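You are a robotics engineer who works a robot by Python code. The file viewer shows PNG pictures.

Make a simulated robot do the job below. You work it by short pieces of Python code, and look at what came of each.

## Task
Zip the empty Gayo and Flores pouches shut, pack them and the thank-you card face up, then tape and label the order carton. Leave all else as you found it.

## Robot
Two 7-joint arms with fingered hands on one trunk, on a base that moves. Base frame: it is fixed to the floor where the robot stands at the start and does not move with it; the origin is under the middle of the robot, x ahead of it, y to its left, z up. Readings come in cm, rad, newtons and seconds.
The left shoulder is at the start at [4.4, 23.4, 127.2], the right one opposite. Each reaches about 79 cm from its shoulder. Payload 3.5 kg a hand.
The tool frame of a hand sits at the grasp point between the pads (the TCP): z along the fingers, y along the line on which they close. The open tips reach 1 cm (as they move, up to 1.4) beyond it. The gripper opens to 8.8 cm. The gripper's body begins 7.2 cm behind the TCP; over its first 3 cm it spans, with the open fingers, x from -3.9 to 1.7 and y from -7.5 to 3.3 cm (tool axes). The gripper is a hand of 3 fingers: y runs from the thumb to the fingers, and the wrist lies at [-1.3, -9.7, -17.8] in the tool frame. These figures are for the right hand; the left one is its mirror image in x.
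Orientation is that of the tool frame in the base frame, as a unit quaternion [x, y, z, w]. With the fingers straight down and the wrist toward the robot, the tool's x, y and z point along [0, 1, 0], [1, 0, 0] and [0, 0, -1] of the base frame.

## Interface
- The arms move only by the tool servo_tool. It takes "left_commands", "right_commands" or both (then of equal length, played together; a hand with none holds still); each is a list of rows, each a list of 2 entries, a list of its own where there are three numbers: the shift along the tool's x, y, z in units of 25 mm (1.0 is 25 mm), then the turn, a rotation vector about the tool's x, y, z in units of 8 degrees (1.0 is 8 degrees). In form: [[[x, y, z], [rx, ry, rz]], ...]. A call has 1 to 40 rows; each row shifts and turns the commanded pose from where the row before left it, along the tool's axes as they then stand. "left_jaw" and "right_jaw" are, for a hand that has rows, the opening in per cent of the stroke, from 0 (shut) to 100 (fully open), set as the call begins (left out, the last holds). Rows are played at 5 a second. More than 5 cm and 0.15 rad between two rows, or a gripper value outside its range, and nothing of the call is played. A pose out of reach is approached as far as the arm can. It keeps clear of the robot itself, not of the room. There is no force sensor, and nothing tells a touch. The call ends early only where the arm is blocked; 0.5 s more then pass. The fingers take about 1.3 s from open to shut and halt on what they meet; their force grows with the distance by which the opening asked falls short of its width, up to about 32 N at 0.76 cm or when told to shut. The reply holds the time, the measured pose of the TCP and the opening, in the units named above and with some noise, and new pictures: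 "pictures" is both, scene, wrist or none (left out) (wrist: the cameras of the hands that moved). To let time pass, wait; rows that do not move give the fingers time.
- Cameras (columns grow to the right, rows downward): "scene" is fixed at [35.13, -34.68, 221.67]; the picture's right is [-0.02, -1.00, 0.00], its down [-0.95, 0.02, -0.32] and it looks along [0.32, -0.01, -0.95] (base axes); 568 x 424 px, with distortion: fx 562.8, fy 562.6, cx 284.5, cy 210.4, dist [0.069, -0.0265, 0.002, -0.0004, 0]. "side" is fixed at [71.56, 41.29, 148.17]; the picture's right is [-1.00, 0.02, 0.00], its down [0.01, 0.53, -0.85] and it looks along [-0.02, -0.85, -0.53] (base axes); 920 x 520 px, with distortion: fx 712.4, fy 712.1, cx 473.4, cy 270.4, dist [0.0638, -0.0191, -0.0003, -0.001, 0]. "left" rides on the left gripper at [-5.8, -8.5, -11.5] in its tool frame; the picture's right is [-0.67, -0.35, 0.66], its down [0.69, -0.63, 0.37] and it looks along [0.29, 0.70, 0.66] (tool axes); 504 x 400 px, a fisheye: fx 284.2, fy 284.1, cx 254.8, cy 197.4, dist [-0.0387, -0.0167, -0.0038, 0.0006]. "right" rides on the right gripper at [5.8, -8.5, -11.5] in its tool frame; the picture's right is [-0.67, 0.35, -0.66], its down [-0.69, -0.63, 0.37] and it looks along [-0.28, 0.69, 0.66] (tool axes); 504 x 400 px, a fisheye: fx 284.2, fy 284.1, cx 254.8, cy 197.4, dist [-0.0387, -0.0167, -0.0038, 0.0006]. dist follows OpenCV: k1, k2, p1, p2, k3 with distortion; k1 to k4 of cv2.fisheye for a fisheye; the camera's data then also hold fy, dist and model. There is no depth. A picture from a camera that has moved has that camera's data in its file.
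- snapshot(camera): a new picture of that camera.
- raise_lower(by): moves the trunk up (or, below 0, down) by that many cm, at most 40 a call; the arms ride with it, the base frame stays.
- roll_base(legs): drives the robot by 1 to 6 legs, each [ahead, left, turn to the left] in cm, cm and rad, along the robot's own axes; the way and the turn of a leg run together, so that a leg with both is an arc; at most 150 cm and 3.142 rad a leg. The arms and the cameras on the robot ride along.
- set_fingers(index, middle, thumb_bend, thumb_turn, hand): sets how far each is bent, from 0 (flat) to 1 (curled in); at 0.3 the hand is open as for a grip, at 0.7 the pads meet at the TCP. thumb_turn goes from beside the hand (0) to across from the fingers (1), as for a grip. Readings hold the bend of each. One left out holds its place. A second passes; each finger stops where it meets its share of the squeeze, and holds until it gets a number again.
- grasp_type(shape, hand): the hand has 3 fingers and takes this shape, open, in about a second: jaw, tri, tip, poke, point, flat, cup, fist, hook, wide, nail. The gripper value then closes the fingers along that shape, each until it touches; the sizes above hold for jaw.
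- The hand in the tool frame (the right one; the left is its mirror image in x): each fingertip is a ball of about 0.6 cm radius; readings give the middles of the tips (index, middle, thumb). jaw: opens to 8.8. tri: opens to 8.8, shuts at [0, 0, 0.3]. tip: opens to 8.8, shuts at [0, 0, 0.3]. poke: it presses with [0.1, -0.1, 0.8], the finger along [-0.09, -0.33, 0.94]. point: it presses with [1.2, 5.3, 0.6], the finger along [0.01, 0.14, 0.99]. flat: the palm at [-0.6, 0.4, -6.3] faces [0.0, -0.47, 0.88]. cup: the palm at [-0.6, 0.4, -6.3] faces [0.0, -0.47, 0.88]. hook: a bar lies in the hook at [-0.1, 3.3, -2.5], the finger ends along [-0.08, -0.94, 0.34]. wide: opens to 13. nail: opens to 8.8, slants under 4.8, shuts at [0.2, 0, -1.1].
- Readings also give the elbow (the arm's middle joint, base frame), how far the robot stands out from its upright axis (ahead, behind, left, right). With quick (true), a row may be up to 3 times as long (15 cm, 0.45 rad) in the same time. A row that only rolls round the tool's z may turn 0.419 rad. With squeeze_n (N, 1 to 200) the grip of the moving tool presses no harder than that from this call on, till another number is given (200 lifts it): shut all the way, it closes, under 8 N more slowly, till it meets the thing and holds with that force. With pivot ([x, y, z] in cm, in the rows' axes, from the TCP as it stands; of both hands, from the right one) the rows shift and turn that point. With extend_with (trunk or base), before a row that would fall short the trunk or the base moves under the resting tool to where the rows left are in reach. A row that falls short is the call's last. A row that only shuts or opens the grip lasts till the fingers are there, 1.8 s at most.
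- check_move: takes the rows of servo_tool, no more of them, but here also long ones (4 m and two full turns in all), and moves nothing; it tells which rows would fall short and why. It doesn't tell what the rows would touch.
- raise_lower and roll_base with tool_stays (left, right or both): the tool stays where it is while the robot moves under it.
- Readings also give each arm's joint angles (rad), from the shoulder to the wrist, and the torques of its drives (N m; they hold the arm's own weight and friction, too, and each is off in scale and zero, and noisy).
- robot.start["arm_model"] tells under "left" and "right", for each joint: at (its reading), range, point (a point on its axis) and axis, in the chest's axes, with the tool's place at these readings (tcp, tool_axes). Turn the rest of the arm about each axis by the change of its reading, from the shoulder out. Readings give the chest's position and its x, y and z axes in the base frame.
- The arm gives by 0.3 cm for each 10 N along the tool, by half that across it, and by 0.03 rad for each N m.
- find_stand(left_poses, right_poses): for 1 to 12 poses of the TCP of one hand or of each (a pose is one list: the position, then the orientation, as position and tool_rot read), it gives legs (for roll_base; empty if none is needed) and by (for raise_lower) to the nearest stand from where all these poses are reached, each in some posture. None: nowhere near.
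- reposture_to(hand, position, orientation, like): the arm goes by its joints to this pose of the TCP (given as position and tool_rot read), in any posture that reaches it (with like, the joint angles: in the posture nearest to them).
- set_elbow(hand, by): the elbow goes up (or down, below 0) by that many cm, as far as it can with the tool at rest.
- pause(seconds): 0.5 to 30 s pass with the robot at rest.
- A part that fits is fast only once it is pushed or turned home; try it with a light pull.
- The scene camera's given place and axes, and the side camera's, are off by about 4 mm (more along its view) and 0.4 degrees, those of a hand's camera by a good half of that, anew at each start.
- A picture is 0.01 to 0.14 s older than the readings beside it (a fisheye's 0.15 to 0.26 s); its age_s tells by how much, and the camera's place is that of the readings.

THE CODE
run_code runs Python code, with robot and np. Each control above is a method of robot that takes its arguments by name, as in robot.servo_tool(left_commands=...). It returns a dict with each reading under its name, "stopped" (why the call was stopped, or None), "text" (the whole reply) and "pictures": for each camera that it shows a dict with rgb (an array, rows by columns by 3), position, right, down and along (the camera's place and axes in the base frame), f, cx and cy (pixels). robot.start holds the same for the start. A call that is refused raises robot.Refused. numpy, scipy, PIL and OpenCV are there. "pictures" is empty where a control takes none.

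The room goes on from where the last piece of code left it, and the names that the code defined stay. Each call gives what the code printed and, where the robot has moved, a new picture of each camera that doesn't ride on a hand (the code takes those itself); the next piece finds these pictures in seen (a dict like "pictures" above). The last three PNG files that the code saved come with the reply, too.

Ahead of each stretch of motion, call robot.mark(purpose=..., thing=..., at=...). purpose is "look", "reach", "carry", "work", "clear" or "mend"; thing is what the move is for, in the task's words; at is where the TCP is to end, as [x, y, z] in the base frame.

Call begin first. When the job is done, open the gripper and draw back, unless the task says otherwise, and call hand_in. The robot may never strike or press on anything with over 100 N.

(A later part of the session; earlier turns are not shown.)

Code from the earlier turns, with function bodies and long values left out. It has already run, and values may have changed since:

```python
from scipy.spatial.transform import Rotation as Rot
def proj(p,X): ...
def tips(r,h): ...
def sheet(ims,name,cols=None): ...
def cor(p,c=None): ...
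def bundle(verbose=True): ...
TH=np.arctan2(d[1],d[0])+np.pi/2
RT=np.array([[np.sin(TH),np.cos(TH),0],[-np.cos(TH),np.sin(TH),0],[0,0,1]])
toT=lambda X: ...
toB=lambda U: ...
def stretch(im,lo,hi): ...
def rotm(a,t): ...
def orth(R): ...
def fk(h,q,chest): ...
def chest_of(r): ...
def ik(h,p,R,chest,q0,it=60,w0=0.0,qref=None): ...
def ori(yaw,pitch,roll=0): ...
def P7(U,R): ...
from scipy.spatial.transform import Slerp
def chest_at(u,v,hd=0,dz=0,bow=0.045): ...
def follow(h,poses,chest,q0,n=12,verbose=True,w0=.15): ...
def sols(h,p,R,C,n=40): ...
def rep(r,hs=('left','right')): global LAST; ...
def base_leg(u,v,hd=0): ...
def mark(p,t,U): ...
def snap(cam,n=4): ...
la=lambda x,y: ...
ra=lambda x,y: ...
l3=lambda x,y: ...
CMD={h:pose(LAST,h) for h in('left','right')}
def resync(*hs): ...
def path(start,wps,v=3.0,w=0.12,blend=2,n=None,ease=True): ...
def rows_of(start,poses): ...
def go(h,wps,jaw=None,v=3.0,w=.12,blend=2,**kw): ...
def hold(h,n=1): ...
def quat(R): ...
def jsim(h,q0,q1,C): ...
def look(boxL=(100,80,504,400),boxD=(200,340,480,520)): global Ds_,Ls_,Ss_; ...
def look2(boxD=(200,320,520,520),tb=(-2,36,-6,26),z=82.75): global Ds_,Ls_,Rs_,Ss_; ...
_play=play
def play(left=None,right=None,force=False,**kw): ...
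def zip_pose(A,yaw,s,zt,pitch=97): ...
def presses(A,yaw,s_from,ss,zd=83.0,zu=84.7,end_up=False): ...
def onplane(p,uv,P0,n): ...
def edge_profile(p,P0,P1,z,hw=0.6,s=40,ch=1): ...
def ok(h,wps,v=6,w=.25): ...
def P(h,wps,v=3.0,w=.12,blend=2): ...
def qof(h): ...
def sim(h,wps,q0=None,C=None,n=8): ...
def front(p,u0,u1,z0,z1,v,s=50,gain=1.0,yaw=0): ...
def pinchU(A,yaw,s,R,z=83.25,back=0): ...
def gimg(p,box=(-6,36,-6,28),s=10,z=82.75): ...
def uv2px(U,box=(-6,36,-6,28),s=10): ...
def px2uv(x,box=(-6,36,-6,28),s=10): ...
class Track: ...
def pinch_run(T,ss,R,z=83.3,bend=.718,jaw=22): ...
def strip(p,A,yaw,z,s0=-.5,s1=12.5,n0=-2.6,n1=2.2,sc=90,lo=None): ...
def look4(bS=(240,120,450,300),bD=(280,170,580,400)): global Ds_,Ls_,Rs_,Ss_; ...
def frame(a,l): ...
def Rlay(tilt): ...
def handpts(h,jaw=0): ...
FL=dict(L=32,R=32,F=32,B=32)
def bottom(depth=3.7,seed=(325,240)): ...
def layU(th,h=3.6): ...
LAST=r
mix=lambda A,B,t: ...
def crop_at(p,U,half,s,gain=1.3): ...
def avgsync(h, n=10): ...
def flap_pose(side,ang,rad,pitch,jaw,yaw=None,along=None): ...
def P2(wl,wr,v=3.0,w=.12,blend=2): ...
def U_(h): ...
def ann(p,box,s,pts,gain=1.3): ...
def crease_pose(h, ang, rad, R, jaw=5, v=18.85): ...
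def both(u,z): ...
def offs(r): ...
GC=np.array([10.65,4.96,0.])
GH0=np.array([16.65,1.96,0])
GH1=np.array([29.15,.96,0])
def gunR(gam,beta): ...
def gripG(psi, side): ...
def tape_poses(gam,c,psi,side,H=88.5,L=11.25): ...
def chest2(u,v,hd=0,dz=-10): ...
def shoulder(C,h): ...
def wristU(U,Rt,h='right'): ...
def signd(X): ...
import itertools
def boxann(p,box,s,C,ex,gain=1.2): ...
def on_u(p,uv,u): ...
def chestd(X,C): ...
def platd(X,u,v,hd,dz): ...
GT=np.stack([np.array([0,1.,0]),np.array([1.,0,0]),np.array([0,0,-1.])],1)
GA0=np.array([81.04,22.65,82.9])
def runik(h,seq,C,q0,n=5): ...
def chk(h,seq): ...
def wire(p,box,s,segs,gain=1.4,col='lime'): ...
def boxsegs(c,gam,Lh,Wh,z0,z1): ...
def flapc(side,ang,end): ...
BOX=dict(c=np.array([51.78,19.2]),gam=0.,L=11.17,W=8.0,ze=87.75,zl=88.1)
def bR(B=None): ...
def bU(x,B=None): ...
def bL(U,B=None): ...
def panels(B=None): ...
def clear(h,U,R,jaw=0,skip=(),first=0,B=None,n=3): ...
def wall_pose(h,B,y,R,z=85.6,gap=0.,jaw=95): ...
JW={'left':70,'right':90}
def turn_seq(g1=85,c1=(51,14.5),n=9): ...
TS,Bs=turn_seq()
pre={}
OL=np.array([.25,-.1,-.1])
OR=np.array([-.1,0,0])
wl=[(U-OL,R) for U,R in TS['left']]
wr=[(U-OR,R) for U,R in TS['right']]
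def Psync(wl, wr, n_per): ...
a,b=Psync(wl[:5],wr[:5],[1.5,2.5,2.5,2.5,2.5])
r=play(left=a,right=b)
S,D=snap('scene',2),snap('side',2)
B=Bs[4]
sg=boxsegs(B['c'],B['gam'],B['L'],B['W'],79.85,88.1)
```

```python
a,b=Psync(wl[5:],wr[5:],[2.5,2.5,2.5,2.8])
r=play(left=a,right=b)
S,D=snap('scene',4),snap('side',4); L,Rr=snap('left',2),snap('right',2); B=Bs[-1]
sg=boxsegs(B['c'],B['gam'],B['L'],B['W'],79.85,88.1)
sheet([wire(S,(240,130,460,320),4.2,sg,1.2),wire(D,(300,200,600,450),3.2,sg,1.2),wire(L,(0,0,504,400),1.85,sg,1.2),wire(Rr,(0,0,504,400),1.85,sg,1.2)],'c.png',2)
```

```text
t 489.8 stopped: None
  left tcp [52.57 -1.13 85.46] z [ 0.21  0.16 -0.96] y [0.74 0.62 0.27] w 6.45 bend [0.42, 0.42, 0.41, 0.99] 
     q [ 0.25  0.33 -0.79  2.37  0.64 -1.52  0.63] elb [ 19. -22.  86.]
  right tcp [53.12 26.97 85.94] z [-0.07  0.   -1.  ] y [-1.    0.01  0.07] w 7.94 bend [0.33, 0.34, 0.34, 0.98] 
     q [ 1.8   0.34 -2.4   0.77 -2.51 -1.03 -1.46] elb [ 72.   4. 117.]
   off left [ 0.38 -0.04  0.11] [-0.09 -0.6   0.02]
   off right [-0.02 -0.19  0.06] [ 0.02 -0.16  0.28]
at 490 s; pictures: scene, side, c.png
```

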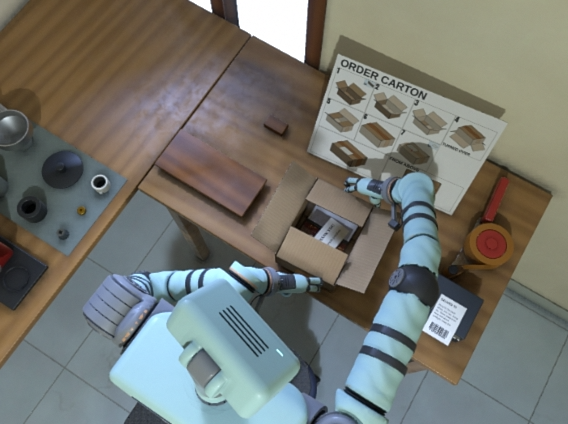

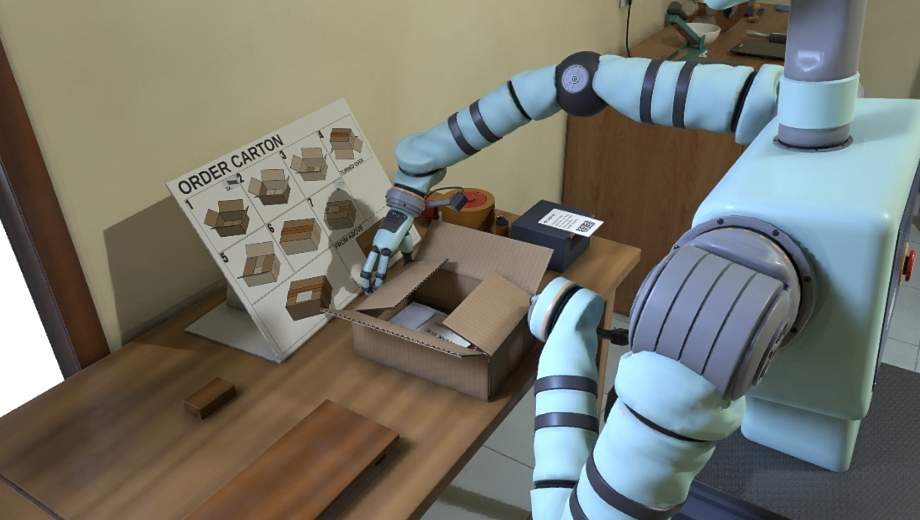

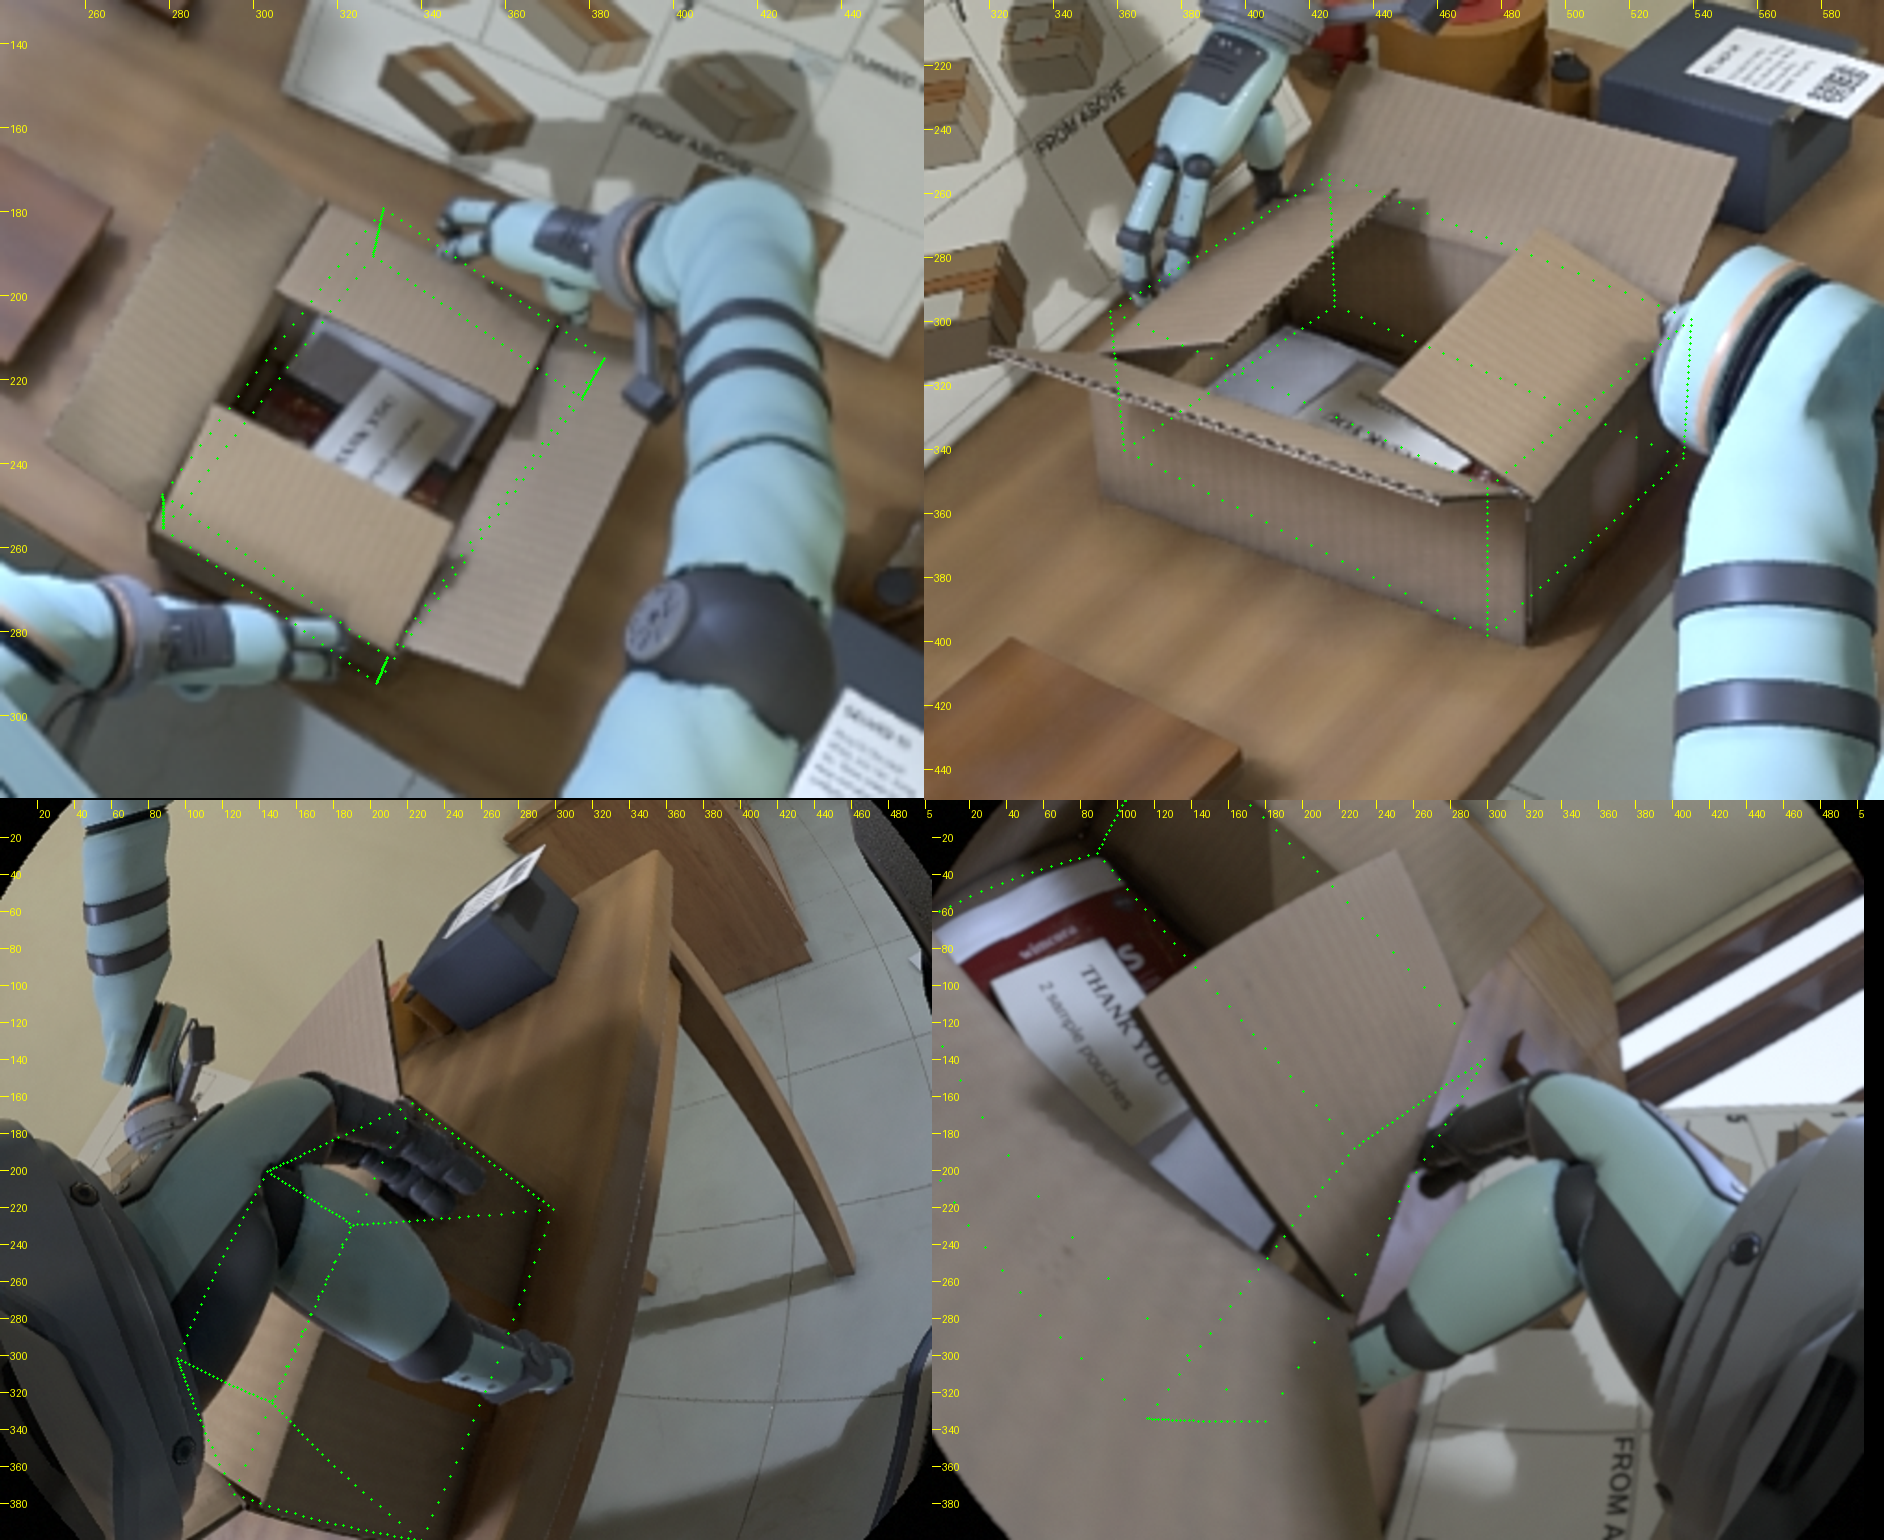

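```python
from scipy.optimize import least_squares
def fitbox(obs,B0,free=()):
    def mk(x):
        B=dict(B0); B['c']=x[:2]; B['gam']=x[2]
        for i,k in enumerate(free): B[k]=x[3+i]
        return B
    def f(x):
        B=mk(x); o=[]
        for p,uv,(a,b,zk) in obs:
            U=bU([a*B['L'],b*B['W'],B[zk] if isinstance(zk,str) else zk],B); o+=list(proj(cor(p),toB(U))-uv)
        return np.array(o)
    s=least_squares(f,np.r_[B0['c'],B0['gam'],[B0[k] for k in free]]); return mk(s.x),s.fun.round(1)
obs=[(S,(317,178),(1,1,'zl')),(S,(372,209),(1,-1,'zl')),(S,(335,285),(-1,-1,'zl')),(S,(276,253),(-1,1,'zl')),(D,(488,355),(-1,1,'zl')),(D,(488,401),(-1,1,79.85)),(D,(354,355),(1,1,79.85))]
B,e=fitbox(obs,Bs[-1]); print(B,e)
BOX.update(B)
sg=boxsegs(B['c'],B['gam'],B['L'],B['W'],79.85,88.1)
sheet([wire(S,(250,150,400,310),6,sg,1.2),wire(D,(320,220,560,420),4.2,sg,1.2),wire(L,(0,0,504,400),1.85,sg,1.6),wire(Rr,(0,0,504,400),1.85,sg,1.2)],'a.png',2)
```

```text
{'c': array([49.53, 14.03]), 'gam': np.float64(94.02320179424146), 'L': 11.17, 'W': 8.0, 'ze': 87.75, 'zl': 88.1} [-0.5  0.3  1.6 -3.2 -0.5 -1.  -0.5  0.7 -0.3  0.3 -0.9  0.5  3.2 -0.1]
at 490 s; pictures: a.png
```

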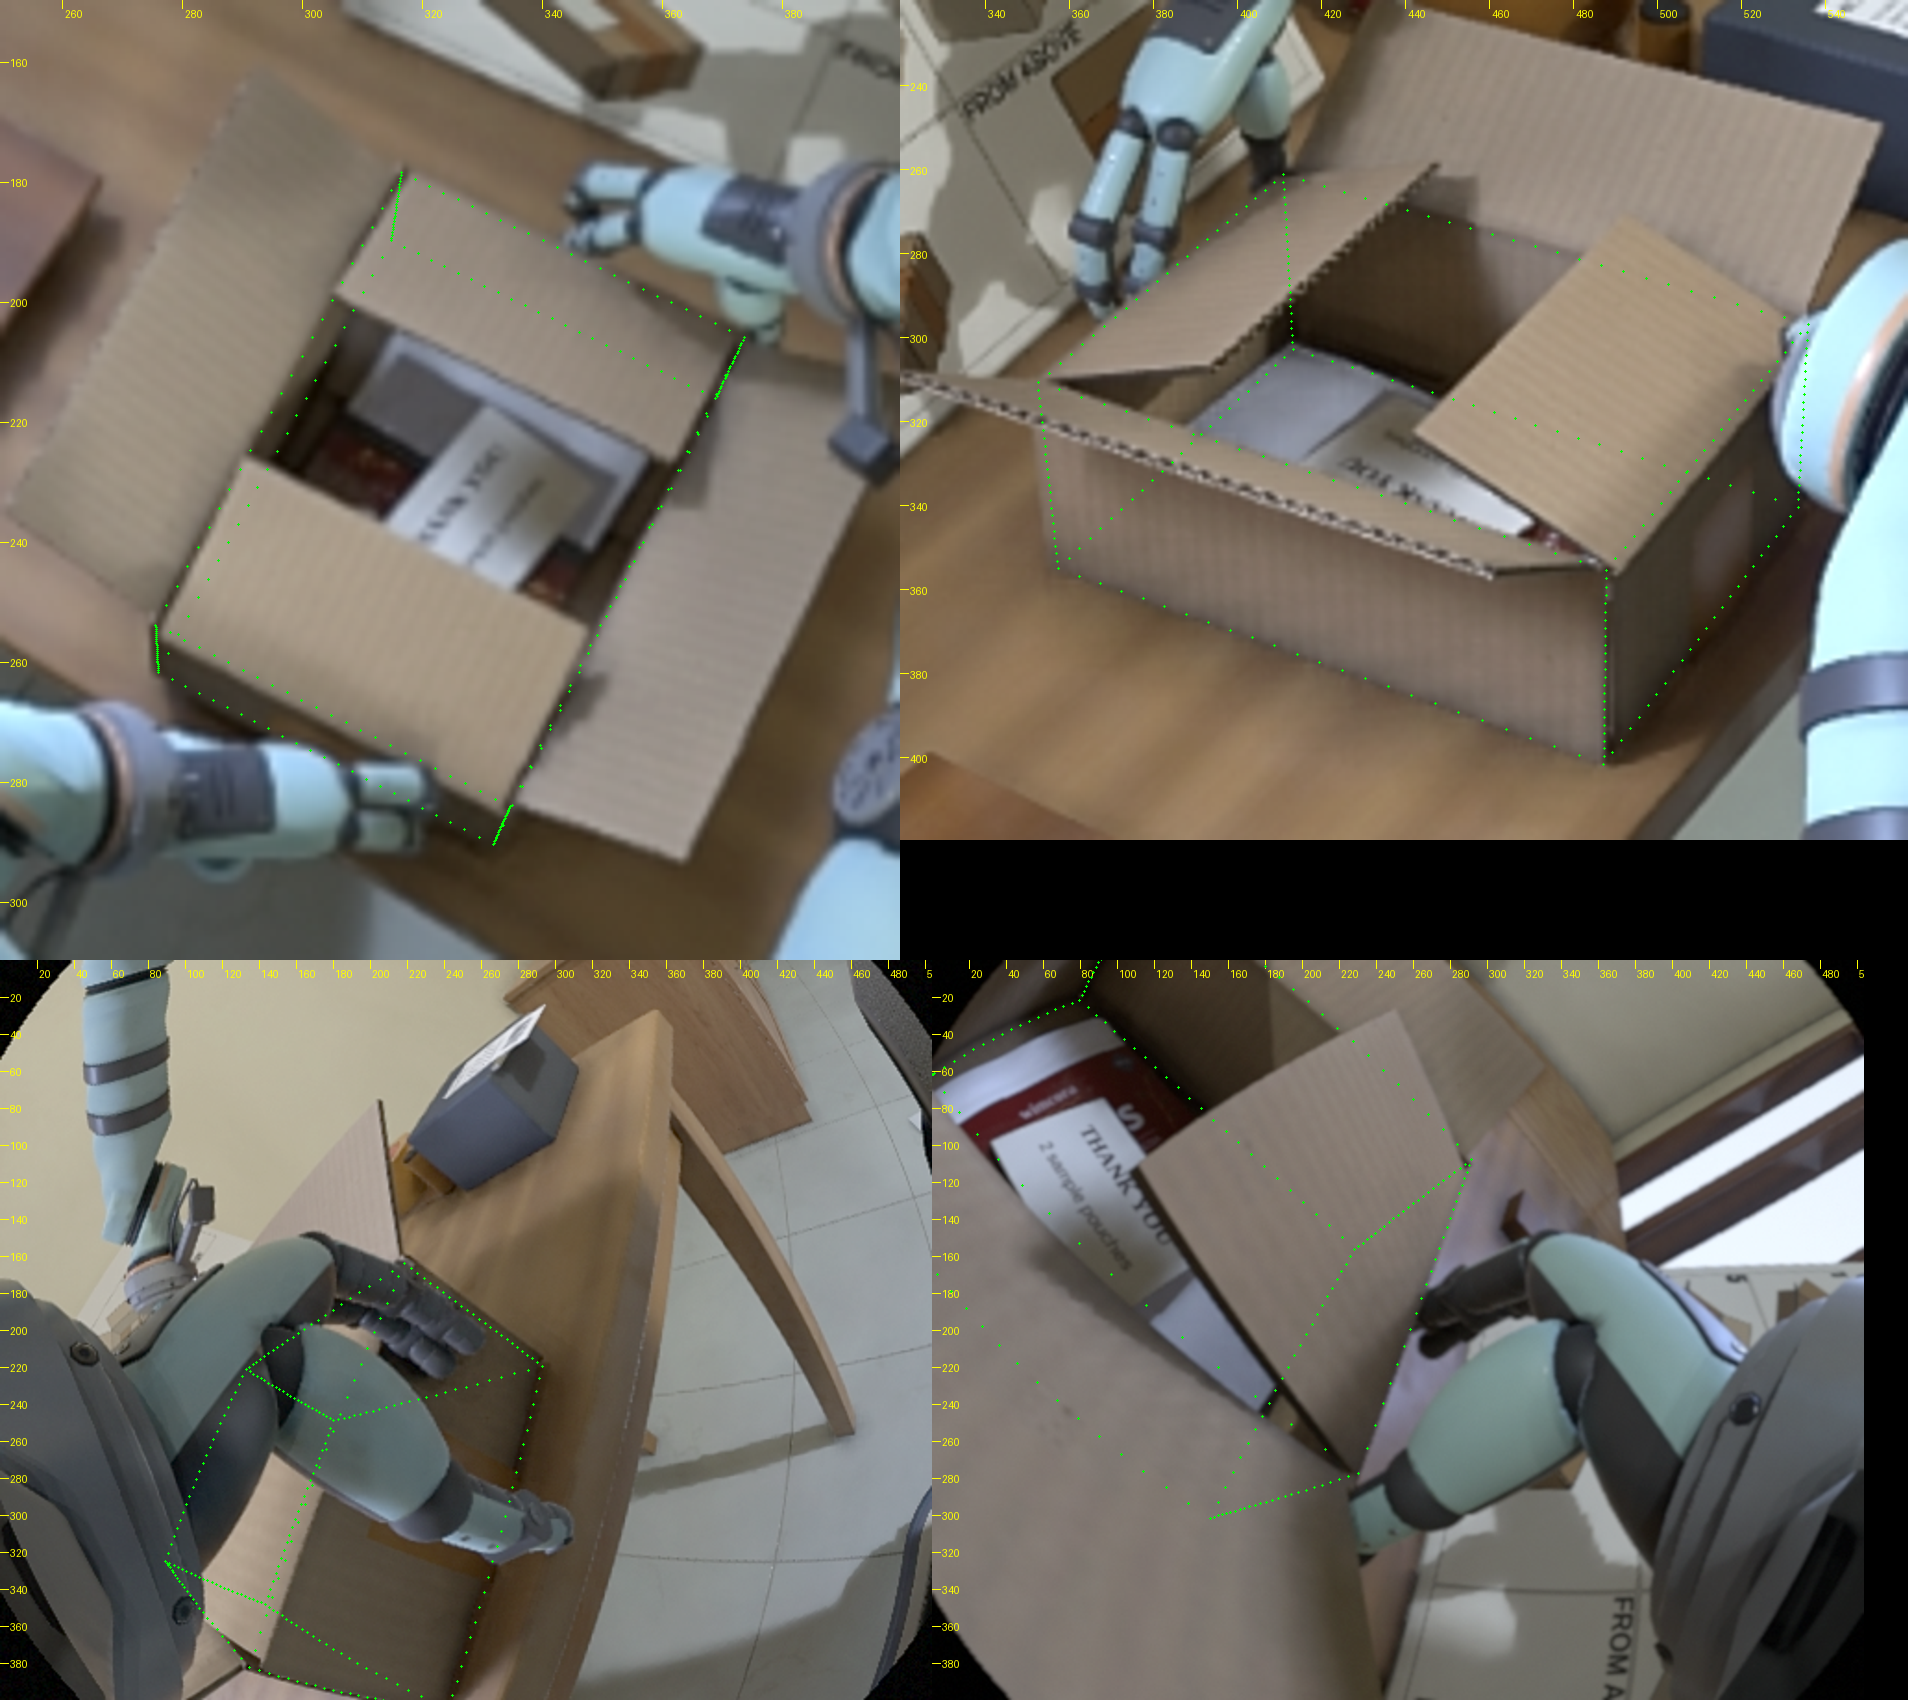

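```python
def shd(X,C):
    # distance to the shoulder housings (spheres)
    return min(np.linalg.norm(X-toT(C[0]+C[1]@np.array([2.5,s*y,1])),axis=1).min()-7.5 for s in(1,-1) for y in(18,23))
best=[]
gam,c=BOX['gam'],BOX['c']
for psi in(15,22,30):
    T=tape_poses(gam,c,psi,-1); Wr=np.array([wristU(t[0],t[1]) for t in T]); Wp=wristU(GA0+GT@(GC+[0,0,-.8]),GT@gripG(psi,-1))
    hp=[]
    for i in range(3,7):
        for t in np.linspace(0,1,5):
            A=T[i][2]*(1-t)+T[i+1][2]*t; G=mix(T[i][3],T[i+1][3],t); hp+=[A+G@GH1,A+G@GH0]
    hp=np.array(hp)
    for u,v,hd in itertools.product(np.arange(40,58,1.5),np.arange(-38,-28,1.),range(0,31,4)):
        C=chest2(u,v,hd,-10); sh=shoulder(C,'right'); d=np.linalg.norm(Wr-sh,axis=1); dp=np.linalg.norm(Wp-sh); sl=shoulder(C,'left')
        dl=np.linalg.norm(np.array([17,10,95])-sl)
        m=dict(st=57-d.max(),near=d.min()-26,pick=57.5-dp,chest=chestd(hp,C)-2-2,sh=shd(hp,C)-2-1.5,plat=platd(Wr,u,v,hd,-10)-6,l=56-dl)
        best.append((round(min(m.values()),1),psi,u,v,hd,{k:round(float(x),1) for k,x in m.items()}))
best.sort(key=lambda x:-x[0])
for x in best[:14]: print(x)
print(LAST['robot x, y, heading'],toT([LAST['robot x, y, heading'][0],LAST['robot x, y, heading'][1],0]),np.degrees(LAST['robot x, y, heading'][2]-TH))
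```

```text
(np.float64(2.0), 15, np.float64(55.0), np.float64(-35.0), 16, {'st': 2.0, 'near': 6.6, 'pick': 2.4, 'chest': 2.3, 'sh': 10.8, 'plat': 3.9, 'l': 2.9})
(np.float64(1.9), 15, np.float64(53.5), np.float64(-35.0), 16, {'st': 2.3, 'near': 6.3, 'pick': 2.4, 'chest': 1.9, 'sh': 9.4, 'plat': 4.6, 'l': 3.3})
(np.float64(1.8), 15, np.float64(56.5), np.float64(-34.0), 16, {'st': 2.6, 'near': 6.5, 'pick': 3.4, 'chest': 1.8, 'sh': 11.2, 'plat': 2.5, 'l': 3.4})
(np.float64(1.8), 15, np.float64(56.5), np.float64(-34.0), 20, {'st': 4.0, 'near': 5.4, 'pick': 4.7, 'chest': 1.8, 'sh': 11.0, 'plat': 2.5, 'l': 1.9})
(np.float64(1.8), 22, np.float64(56.5), np.float64(-34.0), 20, {'st': 3.1, 'near': 6.4, 'pick': 5.8, 'chest': 1.8, 'sh': 11.0, 'plat': 3.5, 'l': 1.9})
(np.float64(1.8), 30, np.float64(56.5), np.float64(-34.0), 20, {'st': 1.9, 'near': 7.5, 'pick': 6.8, 'chest': 1.8, 'sh': 11.0, 'plat': 4.7, 'l': 1.9})
(np.float64(1.7), 15, np.float64(53.5), np.float64(-35.0), 20, {'st': 3.7, 'near': 5.2, 'pick': 3.7, 'chest': 1.7, 'sh': 8.5, 'plat': 4.9, 'l': 1.8})
(np.float64(1.7), 15, np.float64(56.5), np.float64(-35.0), 16, {'st': 1.7, 'near': 7.0, 'pick': 2.4, 'chest': 2.7, 'sh': 11.9, 'plat': 3.5, 'l': 2.5})
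(np.float64(1.7), 22, np.float64(53.5), np.float64(-35.0), 20, {'st': 2.8, 'near': 6.3, 'pick': 4.7, 'chest': 1.7, 'sh': 8.5, 'plat': 5.8, 'l': 1.8})
(np.float64(1.7), 22, np.float64(56.5), np.float64(-34.0), 16, {'st': 1.7, 'near': 7.5, 'pick': 4.4, 'chest': 1.8, 'sh': 11.2, 'plat': 3.6, 'l': 3.4})
(np.float64(1.6), 30, np.float64(53.5), np.float64(-35.0), 20, {'st': 1.6, 'near': 7.4, 'pick': 5.7, 'chest': 1.7, 'sh': 8.5, 'plat': 6.9, 'l': 1.8})
(np.float64(1.5), 15, np.float64(50.5), np.float64(-36.0), 20, {'st': 3.2, 'near': 5.4, 'pick': 2.5, 'chest': 1.6, 'sh': 6.3, 'plat': 7.7, 'l': 1.5})
(np.float64(1.5), 15, np.float64(52.0), np.float64(-35.0), 16, {'st': 2.5, 'near': 6.0, 'pick': 2.3, 'chest': 1.5, 'sh': 8.1, 'plat': 5.4, 'l': 3.6})
(np.float64(1.5), 22, np.float64(50.5), np.float64(-36.0), 20, {'st': 2.3, 'near': 6.5, 'pick': 3.4, 'chest': 1.6, 'sh': 6.3, 'plat': 8.5, 'l': 1.5})
[33.82, -21.23, -0.589] [ 50.55 -33.3    0.  ] -0.4941258145592853
at 490 s; pictures: none, as the robot has not moved
```

```python
def lflap(h,ang,rad,pitch,jaw,x=-3.,gap=0.,dyaw=80,solve=True):
    # hand pose with the fingertips on the outer face of its long flap; ang from the outward horizontal
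    s=1 if h=='left' else -1; k='B' if s>0 else 'F'; a=np.radians(ang); B=BOX
    t=np.array([0,s*np.cos(a),np.sin(a)]); n=np.array([0,s*np.sin(a),-np.cos(a)]); O=np.array([x,s*(B['W']-.15),B['zl']])
    R=ori(B['gam']-90-s*dyaw,pitch); off=RT.T@R@np.array([.2*s,.6+.0435*jaw,.3]); d=.8+gap
    if solve:
        old=FL[k]; FL[k]=ang; d=3.
        for i in range(25):
            d-=.8*(clear(h,bU(O+rad*t+d*n)-off,R,jaw,n=20)['f'+k][0]-gap)
        FL[k]=old
    return bU(O+rad*t+d*n)-off,R
LF={}
for h in('left','right'):
    w=[lflap(h,30,10.8,50,45,gap=-.8,solve=False),lflap(h,12,7.7,47,45,gap=-.8,solve=False),lflap(h,32,6.0,47,45),lflap(h,55,5.9,49,45),lflap(h,78,5.9,55,45),lflap(h,96,6.0,62,45)]
    LF[h]=w
    for (U,R),ang in zip(w,(32,32,32,55,78,96)):
        FL['B']=FL['F']=ang; print(h,U.round(1),bL(U).round(1),clear(h,U,R,45))
FL['B']=FL['F']=32
cur=lambda h:(toT(CMD[h][0]),CMD[h][1])
preL=[(cur('left')[0]+[-1.5,-1.5,1.5],cur('left')[1]),(np.array([41,-2,94.]),ori(-55,66)),(np.array([31,6,96.]),ori(-68,55)),LF['left'][0]]
preR=[(cur('right')[0]+[.5,1.2,4],cur('right')[1]),(np.array([60,27,96.]),ori(86,76)),(np.array([69,17,97.5]),ori(84,58)),LF['right'][0]]
a,b=P2(preL,preR,2.8,.13)
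for h,ps in(('left',a),('right',b)):
    print(h,[(k,v[0],v[1]) for p,R in ps for k,v in clear(h,toT(p),R,60,n=1).items()])
print(_play(left=a,right=b,check=True)[:300])
```

```text
left [30.5  9.1 92.1] [-3.6 19.3 92.1] {'fB': (2.11, 0), 'shelf': (6.86, 2), 'fL': (9.2, 0)}
left [32.4  9.3 88.2] [-3.6 17.4 88.2] {'fB': (0.56, 3), 'shelf': (3.04, 9), 'table': (5.56, 2)}
left [33.2  9.3 87.1] [-3.6 16.6 87.1] {'fB': (-0.0, 4), 'shelf': (2.14, 9), 'table': (4.49, 2)}
left [35.1  9.4 90.5] [-3.6 14.7 90.5] {'fB': (-0.0, 3), 'fL': (4.39, 0), 'wB': (5.25, 0)}
left [37.4  9.6 92.4] [-3.6 12.5 92.4] {'fB': (0.0, 3), 'fL': (3.1, 0), 'wB': (5.17, 0)}
left [39.3  9.7 93.2] [-3.6 10.5 93.2] {'fB': (-0.0, 0), 'fL': (2.62, 0), 'wB': (5.16, 2)}
right [69.  11.8 92.1] [ -3.6 -19.3  92.1] {'fF': (2.11, 0), 'disp': (5.5, 10), 'dispL': (5.58, 10)}
right [67.1 11.7 88.2] [ -3.6 -17.4  88.2] {'fF': (0.56, 3), 'disp': (1.36, 17), 'dispL': (2.59, 13)}
right [66.3 11.7 87.1] [ -3.6 -16.6  87.1] {'fF': (-0.0, 4), 'disp': (0.37, 17), 'dispL': (1.7, 13)}
right [64.4 11.5 90.5] [ -3.6 -14.7  90.5] {'fF': (-0.0, 3), 'disp': (4.19, 17), 'fL': (4.39, 0)}
right [62.2 11.3 92.4] [ -3.6 -12.5  92.4] {'fF': (0.0, 3), 'fL': (3.1, 0), 'wF': (5.17, 0)}
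right [60.2 11.2 93.2] [ -3.6 -10.5  93.2] {'fF': (-0.0, 0), 'fL': (2.62, 0), 'wF': (5.16, 2)}
left [('wL', 0.63, 6), ('wL', 1.47, 6), ('wL', 2.21, 1), ('wL', 2.96, 1), ('wL', 4.13, 1), ('fB', 5.39, 1), ('fB', 4.5, 2), ('fB', 2.95, 2), ('fB', 1.76, 2), ('fB', 2.78, 2), ('fB', 4.05, 0), ('fB', 3.97, 0), ('fB', 3.12, 0), ('fB', 2.2, 0), ('fB', 1.91, 0)]
right [('fF', 0.8, 10), ('fF', 1.01, 9), ('fF', 1.54, 9), ('fF', 1.6, 9), ('fF', 1.5, 2), ('fF', 1.46, 2), ('fF', 2.34, 2), ('fF', 3.36, 2), ('fF', 4.62, 2), ('fF', 5.39, 0), ('fF', 5.53, 0), ('fF', 4.74, 0), ('fF', 3.22, 0), ('fF', 2.24, 0), ('fF', 1.91, 0)]
left hand would fall short: row 4, 5, 6, 7, 8 (row 4: joint 4 at its end (1 is at the shoulder); short by 2.1 cm and 0.035 rad; another posture of the arm reaches the last pose; with extend_with the robot looks for a place from which the rows are in reach)
left fingertips at the last pose, as now be
at 490 s; pictures: scene, side
```

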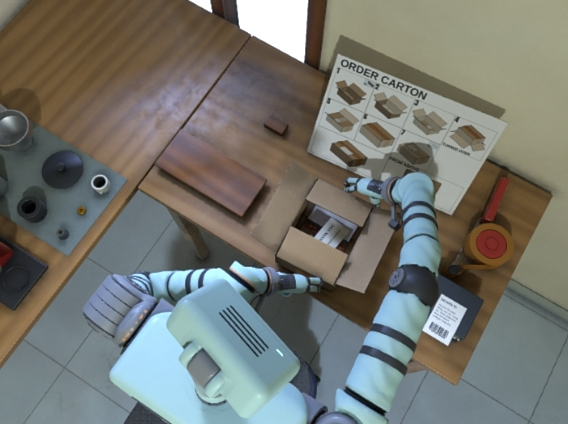

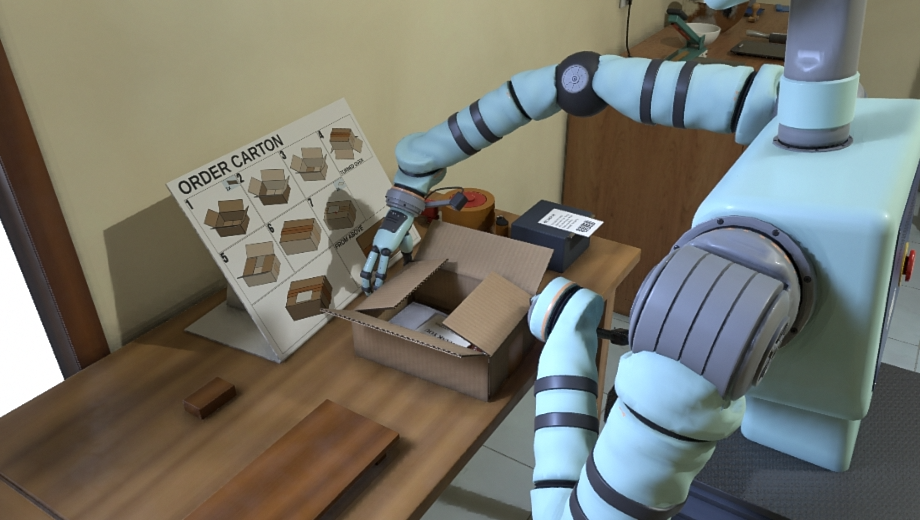

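```python
def lrel(h,d,z,pitch,x=-3.6,dyaw=80):
    s=1 if h=='left' else -1
    return bU([x,s*(BOX['W']-.15+d),BOX['zl']+z]),ori(BOX['gam']-90-s*dyaw,pitch)
for h in('left','right'):
    LF[h]=[lrel(h,11.4,4.0,50),lrel(h,9.5,.2,48),lrel(h,7.9,1.9,48),lrel(h,5.8,3.7,52),lrel(h,3.9,4.7,58),lrel(h,2.75,5.1,62)]
preL=[(cur('left')[0]+[-.6,-.8,3.5],cur('left')[1]),(np.array([50,1.5,94.5]),ori(-55,74)),(np.array([42,8,97.]),ori(-66,68)),(np.array([32,9,96.5]),ori(-74,56)),LF['left'][0]]
preR=[(cur('right')[0]+[.3,2,4],cur('right')[1]),(np.array([58,28,96.5]),ori(84,78)),(np.array([68,16,97.5]),ori(84,58)),LF['right'][0]]
a,b=P2(preL,preR,2.8,.13)
for h,ps in(('left',a),('right',b)):
    print(h,[(k,v[0],v[1]) for p,R in ps for k,v in clear(h,toT(p),R,60,n=1).items()])
    print([clear(h,U,R,45,skip=('fF','fB'),n=1) for U,R in LF[h]])
print(_play(left=a,right=b,check=True)[:300])
print(ok('left',preL+LF['left'][1:]),ok('right',preR+LF['right'][1:]))
```

```text
left [('wL', 0.53, 6), ('wL', 1.27, 1), ('wL', 2.66, 1), ('fL', 4.29, 1), ('wL', 5.15, 2), ('fL', 5.23, 2), ('fB', 4.91, 9), ('fB', 4.22, 9), ('fB', 3.23, 9), ('fB', 2.1, 2), ('fB', 2.73, 2), ('fB', 4.31, 2), ('fB', 3.35, 0), ('fB', 2.2, 0), ('fB', 1.89, 0)]
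[{'shelf': (6.88, 2)}, {'shelf': (3.23, 9)}, {'shelf': (5.21, 9)}, {'fL': (3.79, 0)}, {'fL': (2.85, 0)}, {'fL': (2.61, 0)}]
right [('fF', 0.89, 10), ('fF', 1.48, 9), ('fF', 2.35, 9), ('fF', 2.73, 9), ('fF', 2.94, 2), ('fF', 2.64, 2), ('fF', 2.49, 2), ('fF', 2.83, 2), ('fF', 3.67, 2), ('fF', 4.79, 2), ('fF', 5.5, 0), ('fF', 4.76, 0), ('fF', 3.22, 0), ('fF', 2.19, 0), ('fF', 1.89, 0)]
[{'disp': (5.53, 10)}, {'disp': (1.75, 17)}, {'disp': (3.42, 17)}, {'fL': (3.79, 0)}, {'fL': (2.85, 0)}, {'fL': (2.61, 0)}]
every row is in reach
left fingertips at the last pose, as now bent (base frame): [[78.6, -30.7, 93.9], [79.9, -31.2, 94.0], [80.9, -25.5, 89.2]]
right fingertips at the last pose, as now bent (base frame): [[63.4, -58.0, 94.7], [64.4, -59.0, 94.8], [59.3, -63.9, 89.0]]
(True, [1, 3, 5, 7, 8, 9, 10, 11, 12, 13], 'every row is in reach') (True, [1, 3, 6, 8, 9, 10, 11, 12, 13], 'every row is in reach')
at 490 s; pictures: scene, side
```

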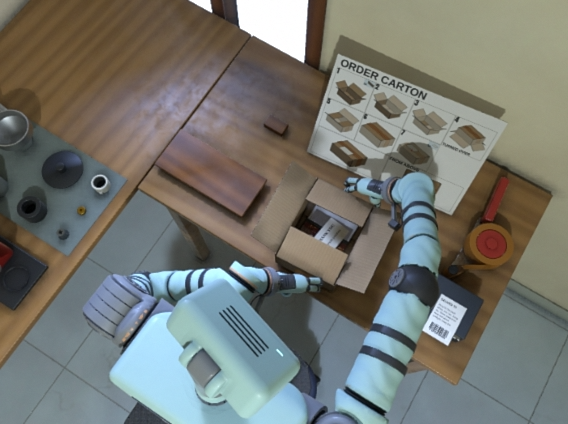

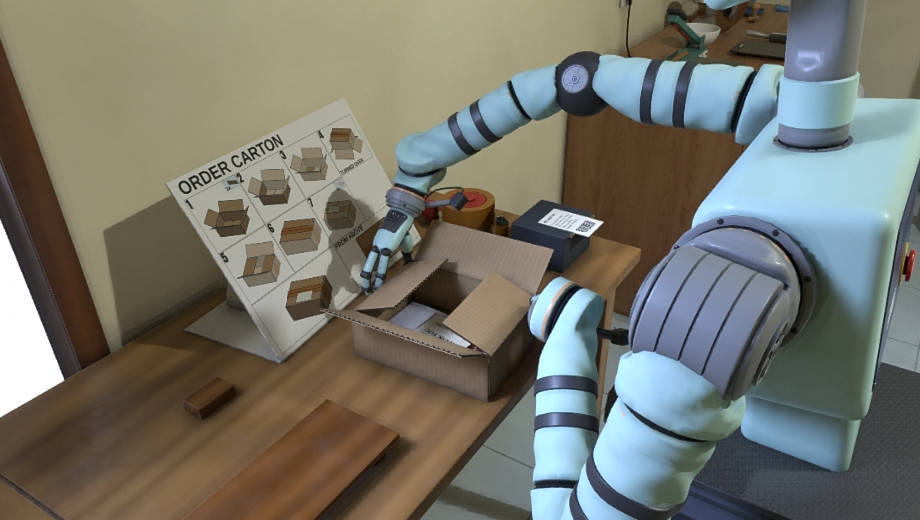

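```python
w,mm,out=runik('left',[(U,RT.T@R) for U,R in preL+LF['left'][1:]],chest_of(LAST),qof('left')); print([o[1].round(0).tolist() for o in out])
mark('reach','long flaps of the carton',preR[-1][0])
r=play(left=a,right=b,lj=45,rj=45)
look4((220,130,460,330),(280,170,620,440))
```

```text
[[19.0, -20.0, 86.0], [17.0, -12.0, 90.0], [8.0, -13.0, 95.0], [5.0, -20.0, 95.0], [8.0, -21.0, 91.0], [12.0, -22.0, 89.0], [12.0, -21.0, 89.0], [12.0, -20.0, 89.0], [11.0, -18.0, 91.0], [10.0, -16.0, 92.0]]
t 493.9 stopped: None
  left tcp [31.02  9.14 91.84] z [ 0.63  0.15 -0.76] y [0.74 0.19 0.65] w 3.89 bend [0.52, 0.52, 0.52, 1.0] 
     q [ 0.24  0.52  0.17  1.88  2.27 -1.65 -0.56] elb [ 12. -21.  89.]
  right tcp [68.84 11.63 92.07] z [-0.64  0.07 -0.77] y [-0.77  0.08  0.64] w 3.95 bend [0.52, 0.52, 0.53, 1.0] 
     q [ 1.66  1.26 -2.2   1.71 -2.25 -1.09 -2.19] elb [ 97.  -6. 121.]
   off left [ 0.44  0.04 -0.26] [-0.27 -0.35  0.1 ]
   off right [-0.15 -0.16 -0.03] [ 0.03 -0.27  0.18]
at 494 s; pictures: scene, side, a.png
```

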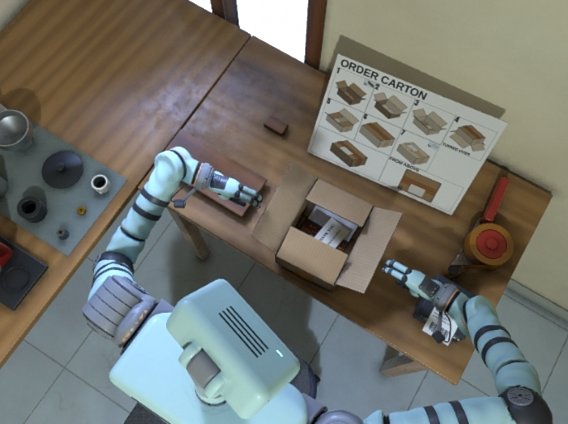

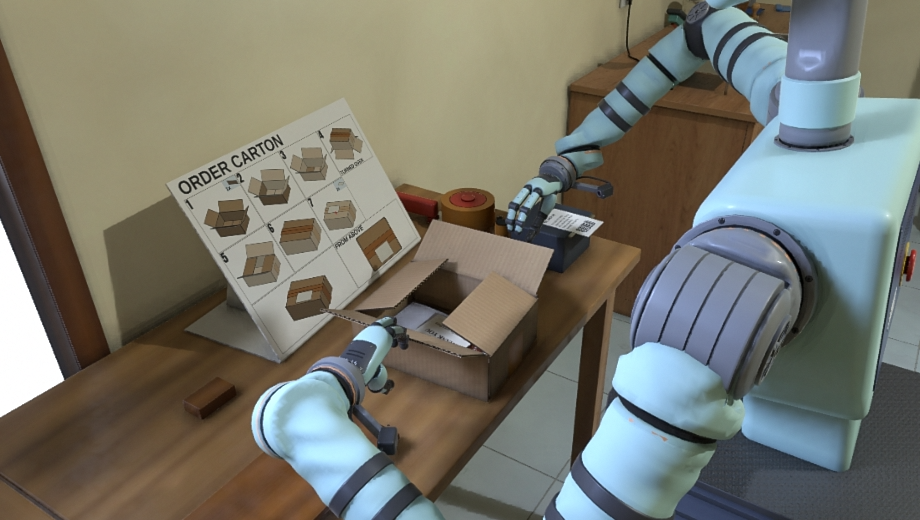

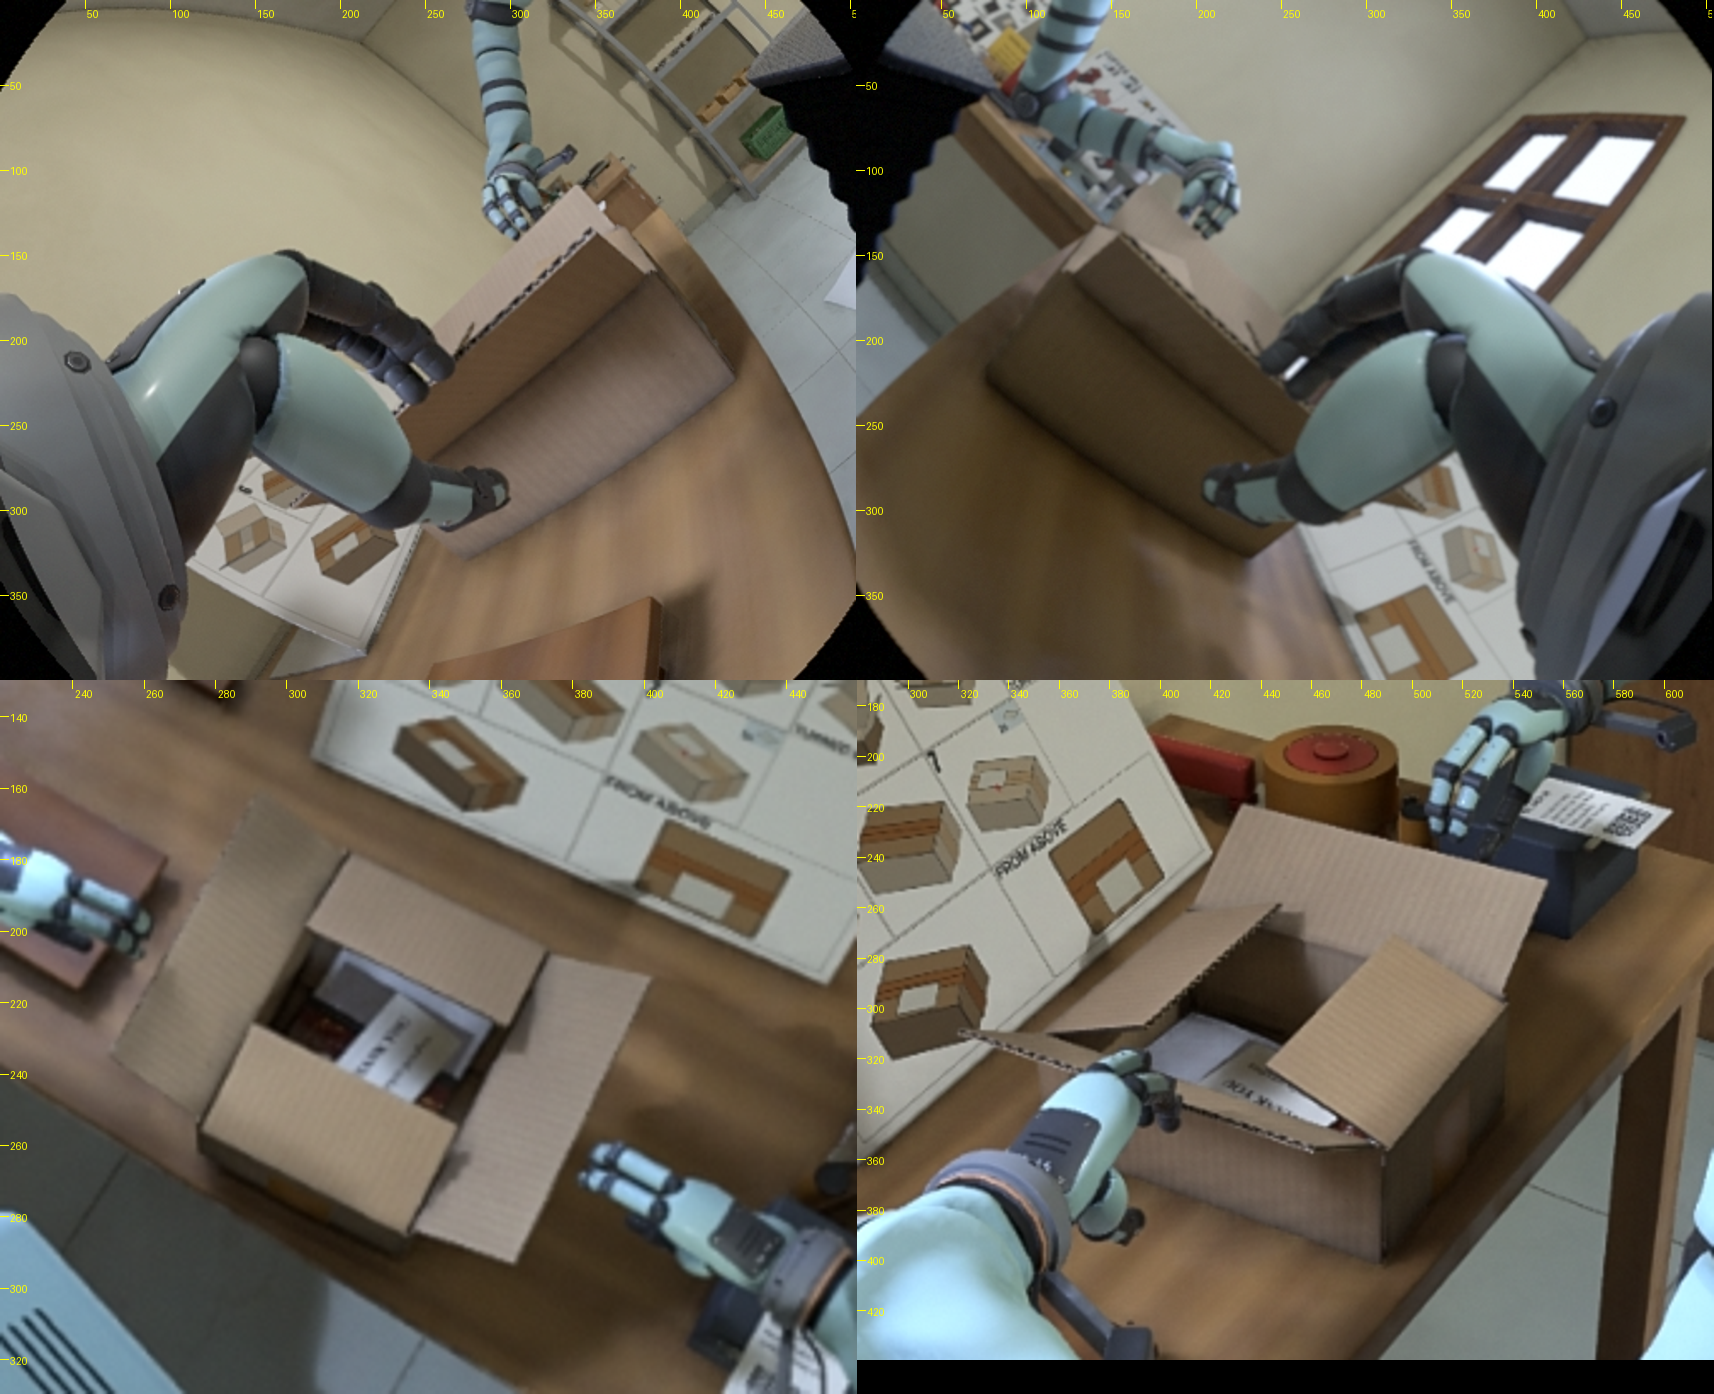

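```python
SB,DB=snap('scene',6),snap('side',6); LB,RB=snap('left',3),snap('right',3)
leg=base_leg(53.5,-35,16); print(leg)
mark('reach','long flaps of the carton',toT(CMD['right'][0]))
r=robot.roll_base(legs=[leg],tool_stays='both'); LAST=r
print(r['stopped']); rep(r,('left','right'))
print(toT([r['robot x, y, heading'][0],r['robot x, y, heading'][1],0]),np.degrees(r['robot x, y, heading'][2]-TH),toT(r['chest position']))
print(offs(r))
```

```text
[-2.0857569174666395, -2.7033341666230117, 0.2878768027022512]
None
t 496.8 stopped: None
  left tcp [30.99  9.14 91.87] z [ 0.63  0.16 -0.76] y [0.74 0.19 0.65] w 3.89 bend [0.52, 0.52, 0.52, 1.0] 
     q [ 0.62  0.41 -0.08  1.49  2.29 -1.76 -0.63] elb [ 15. -22.  92.]
  right tcp [68.76 11.85 92.  ] z [-0.64  0.06 -0.77] y [-0.77  0.08  0.64] w 3.95 bend [0.52, 0.52, 0.53, 1.0] 
     q [ 1.61  1.62 -2.29  1.9  -2.23 -1.03 -2.32] elb [ 98.  -4. 122.]
[ 53.46 -35.25   0.  ] 16.293537582773833 [ 53.24 -33.63 115.37]
{'left': array([ 0.41,  0.05, -0.23]), 'right': array([-0.22,  0.05, -0.1 ])}
at 497 s; pictures: scene, side
```

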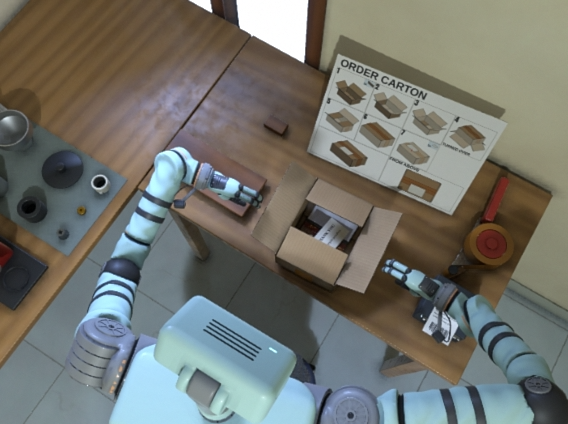

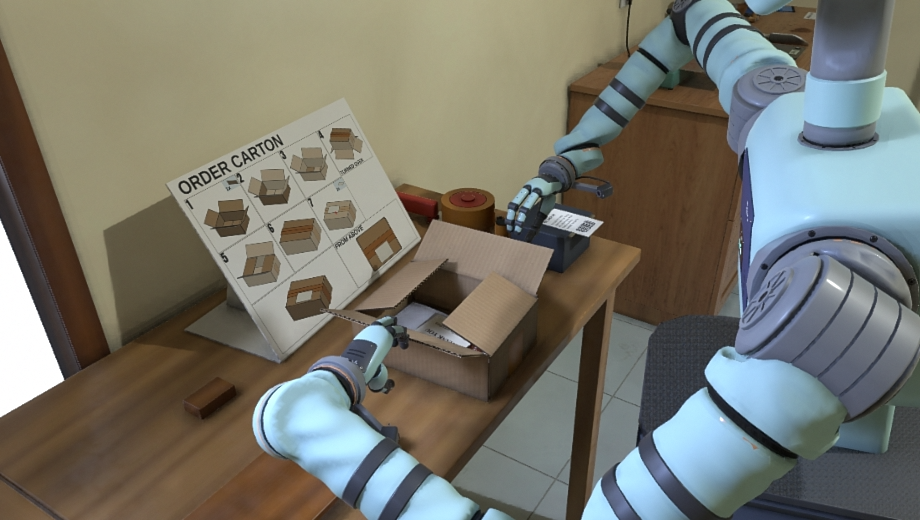

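```python
OL=np.array([.35,0,-.15]); OR=np.array([-.15,-.05,0])
wl=[(U-OL,R) for U,R in LF['left'][1:]]; wr=[(U-OR,R) for U,R in LF['right'][1:]]
a,b=Psync(wl,wr,[2.6,1.8,2,2,1.6])
mark('work','long flaps of the carton',wr[-1][0])
r=play(left=a,right=b)
look4((240,150,420,310),(320,190,600,420))
```

```text
t 499.5 stopped: None
  left tcp [39.06  9.8  93.31] z [ 0.46  0.11 -0.88] y [0.85 0.22 0.47] w 3.8 bend [0.54, 0.55, 0.52, 1.0] 
     q [ 0.72  0.35 -0.27  1.66  1.98 -1.65 -0.39] elb [ 17. -19.  93.]
  right tcp [60.44 10.98 93.1 ] z [-0.46  0.04 -0.89] y [-0.88  0.09  0.46] w 3.81 bend [0.53, 0.56, 0.52, 1.0] 
     q [ 1.74  1.53 -2.17  2.1  -2.43 -0.46 -2.31] elb [ 95.  -1. 124.]
   off left [ 0.2   0.11 -0.04] [-0.13 -0.35  0.31]
   off right [-0.07 -0.26 -0.1 ] [-0.41 -0.34  0.1 ]
at 500 s; pictures: scene, side, a.png
```

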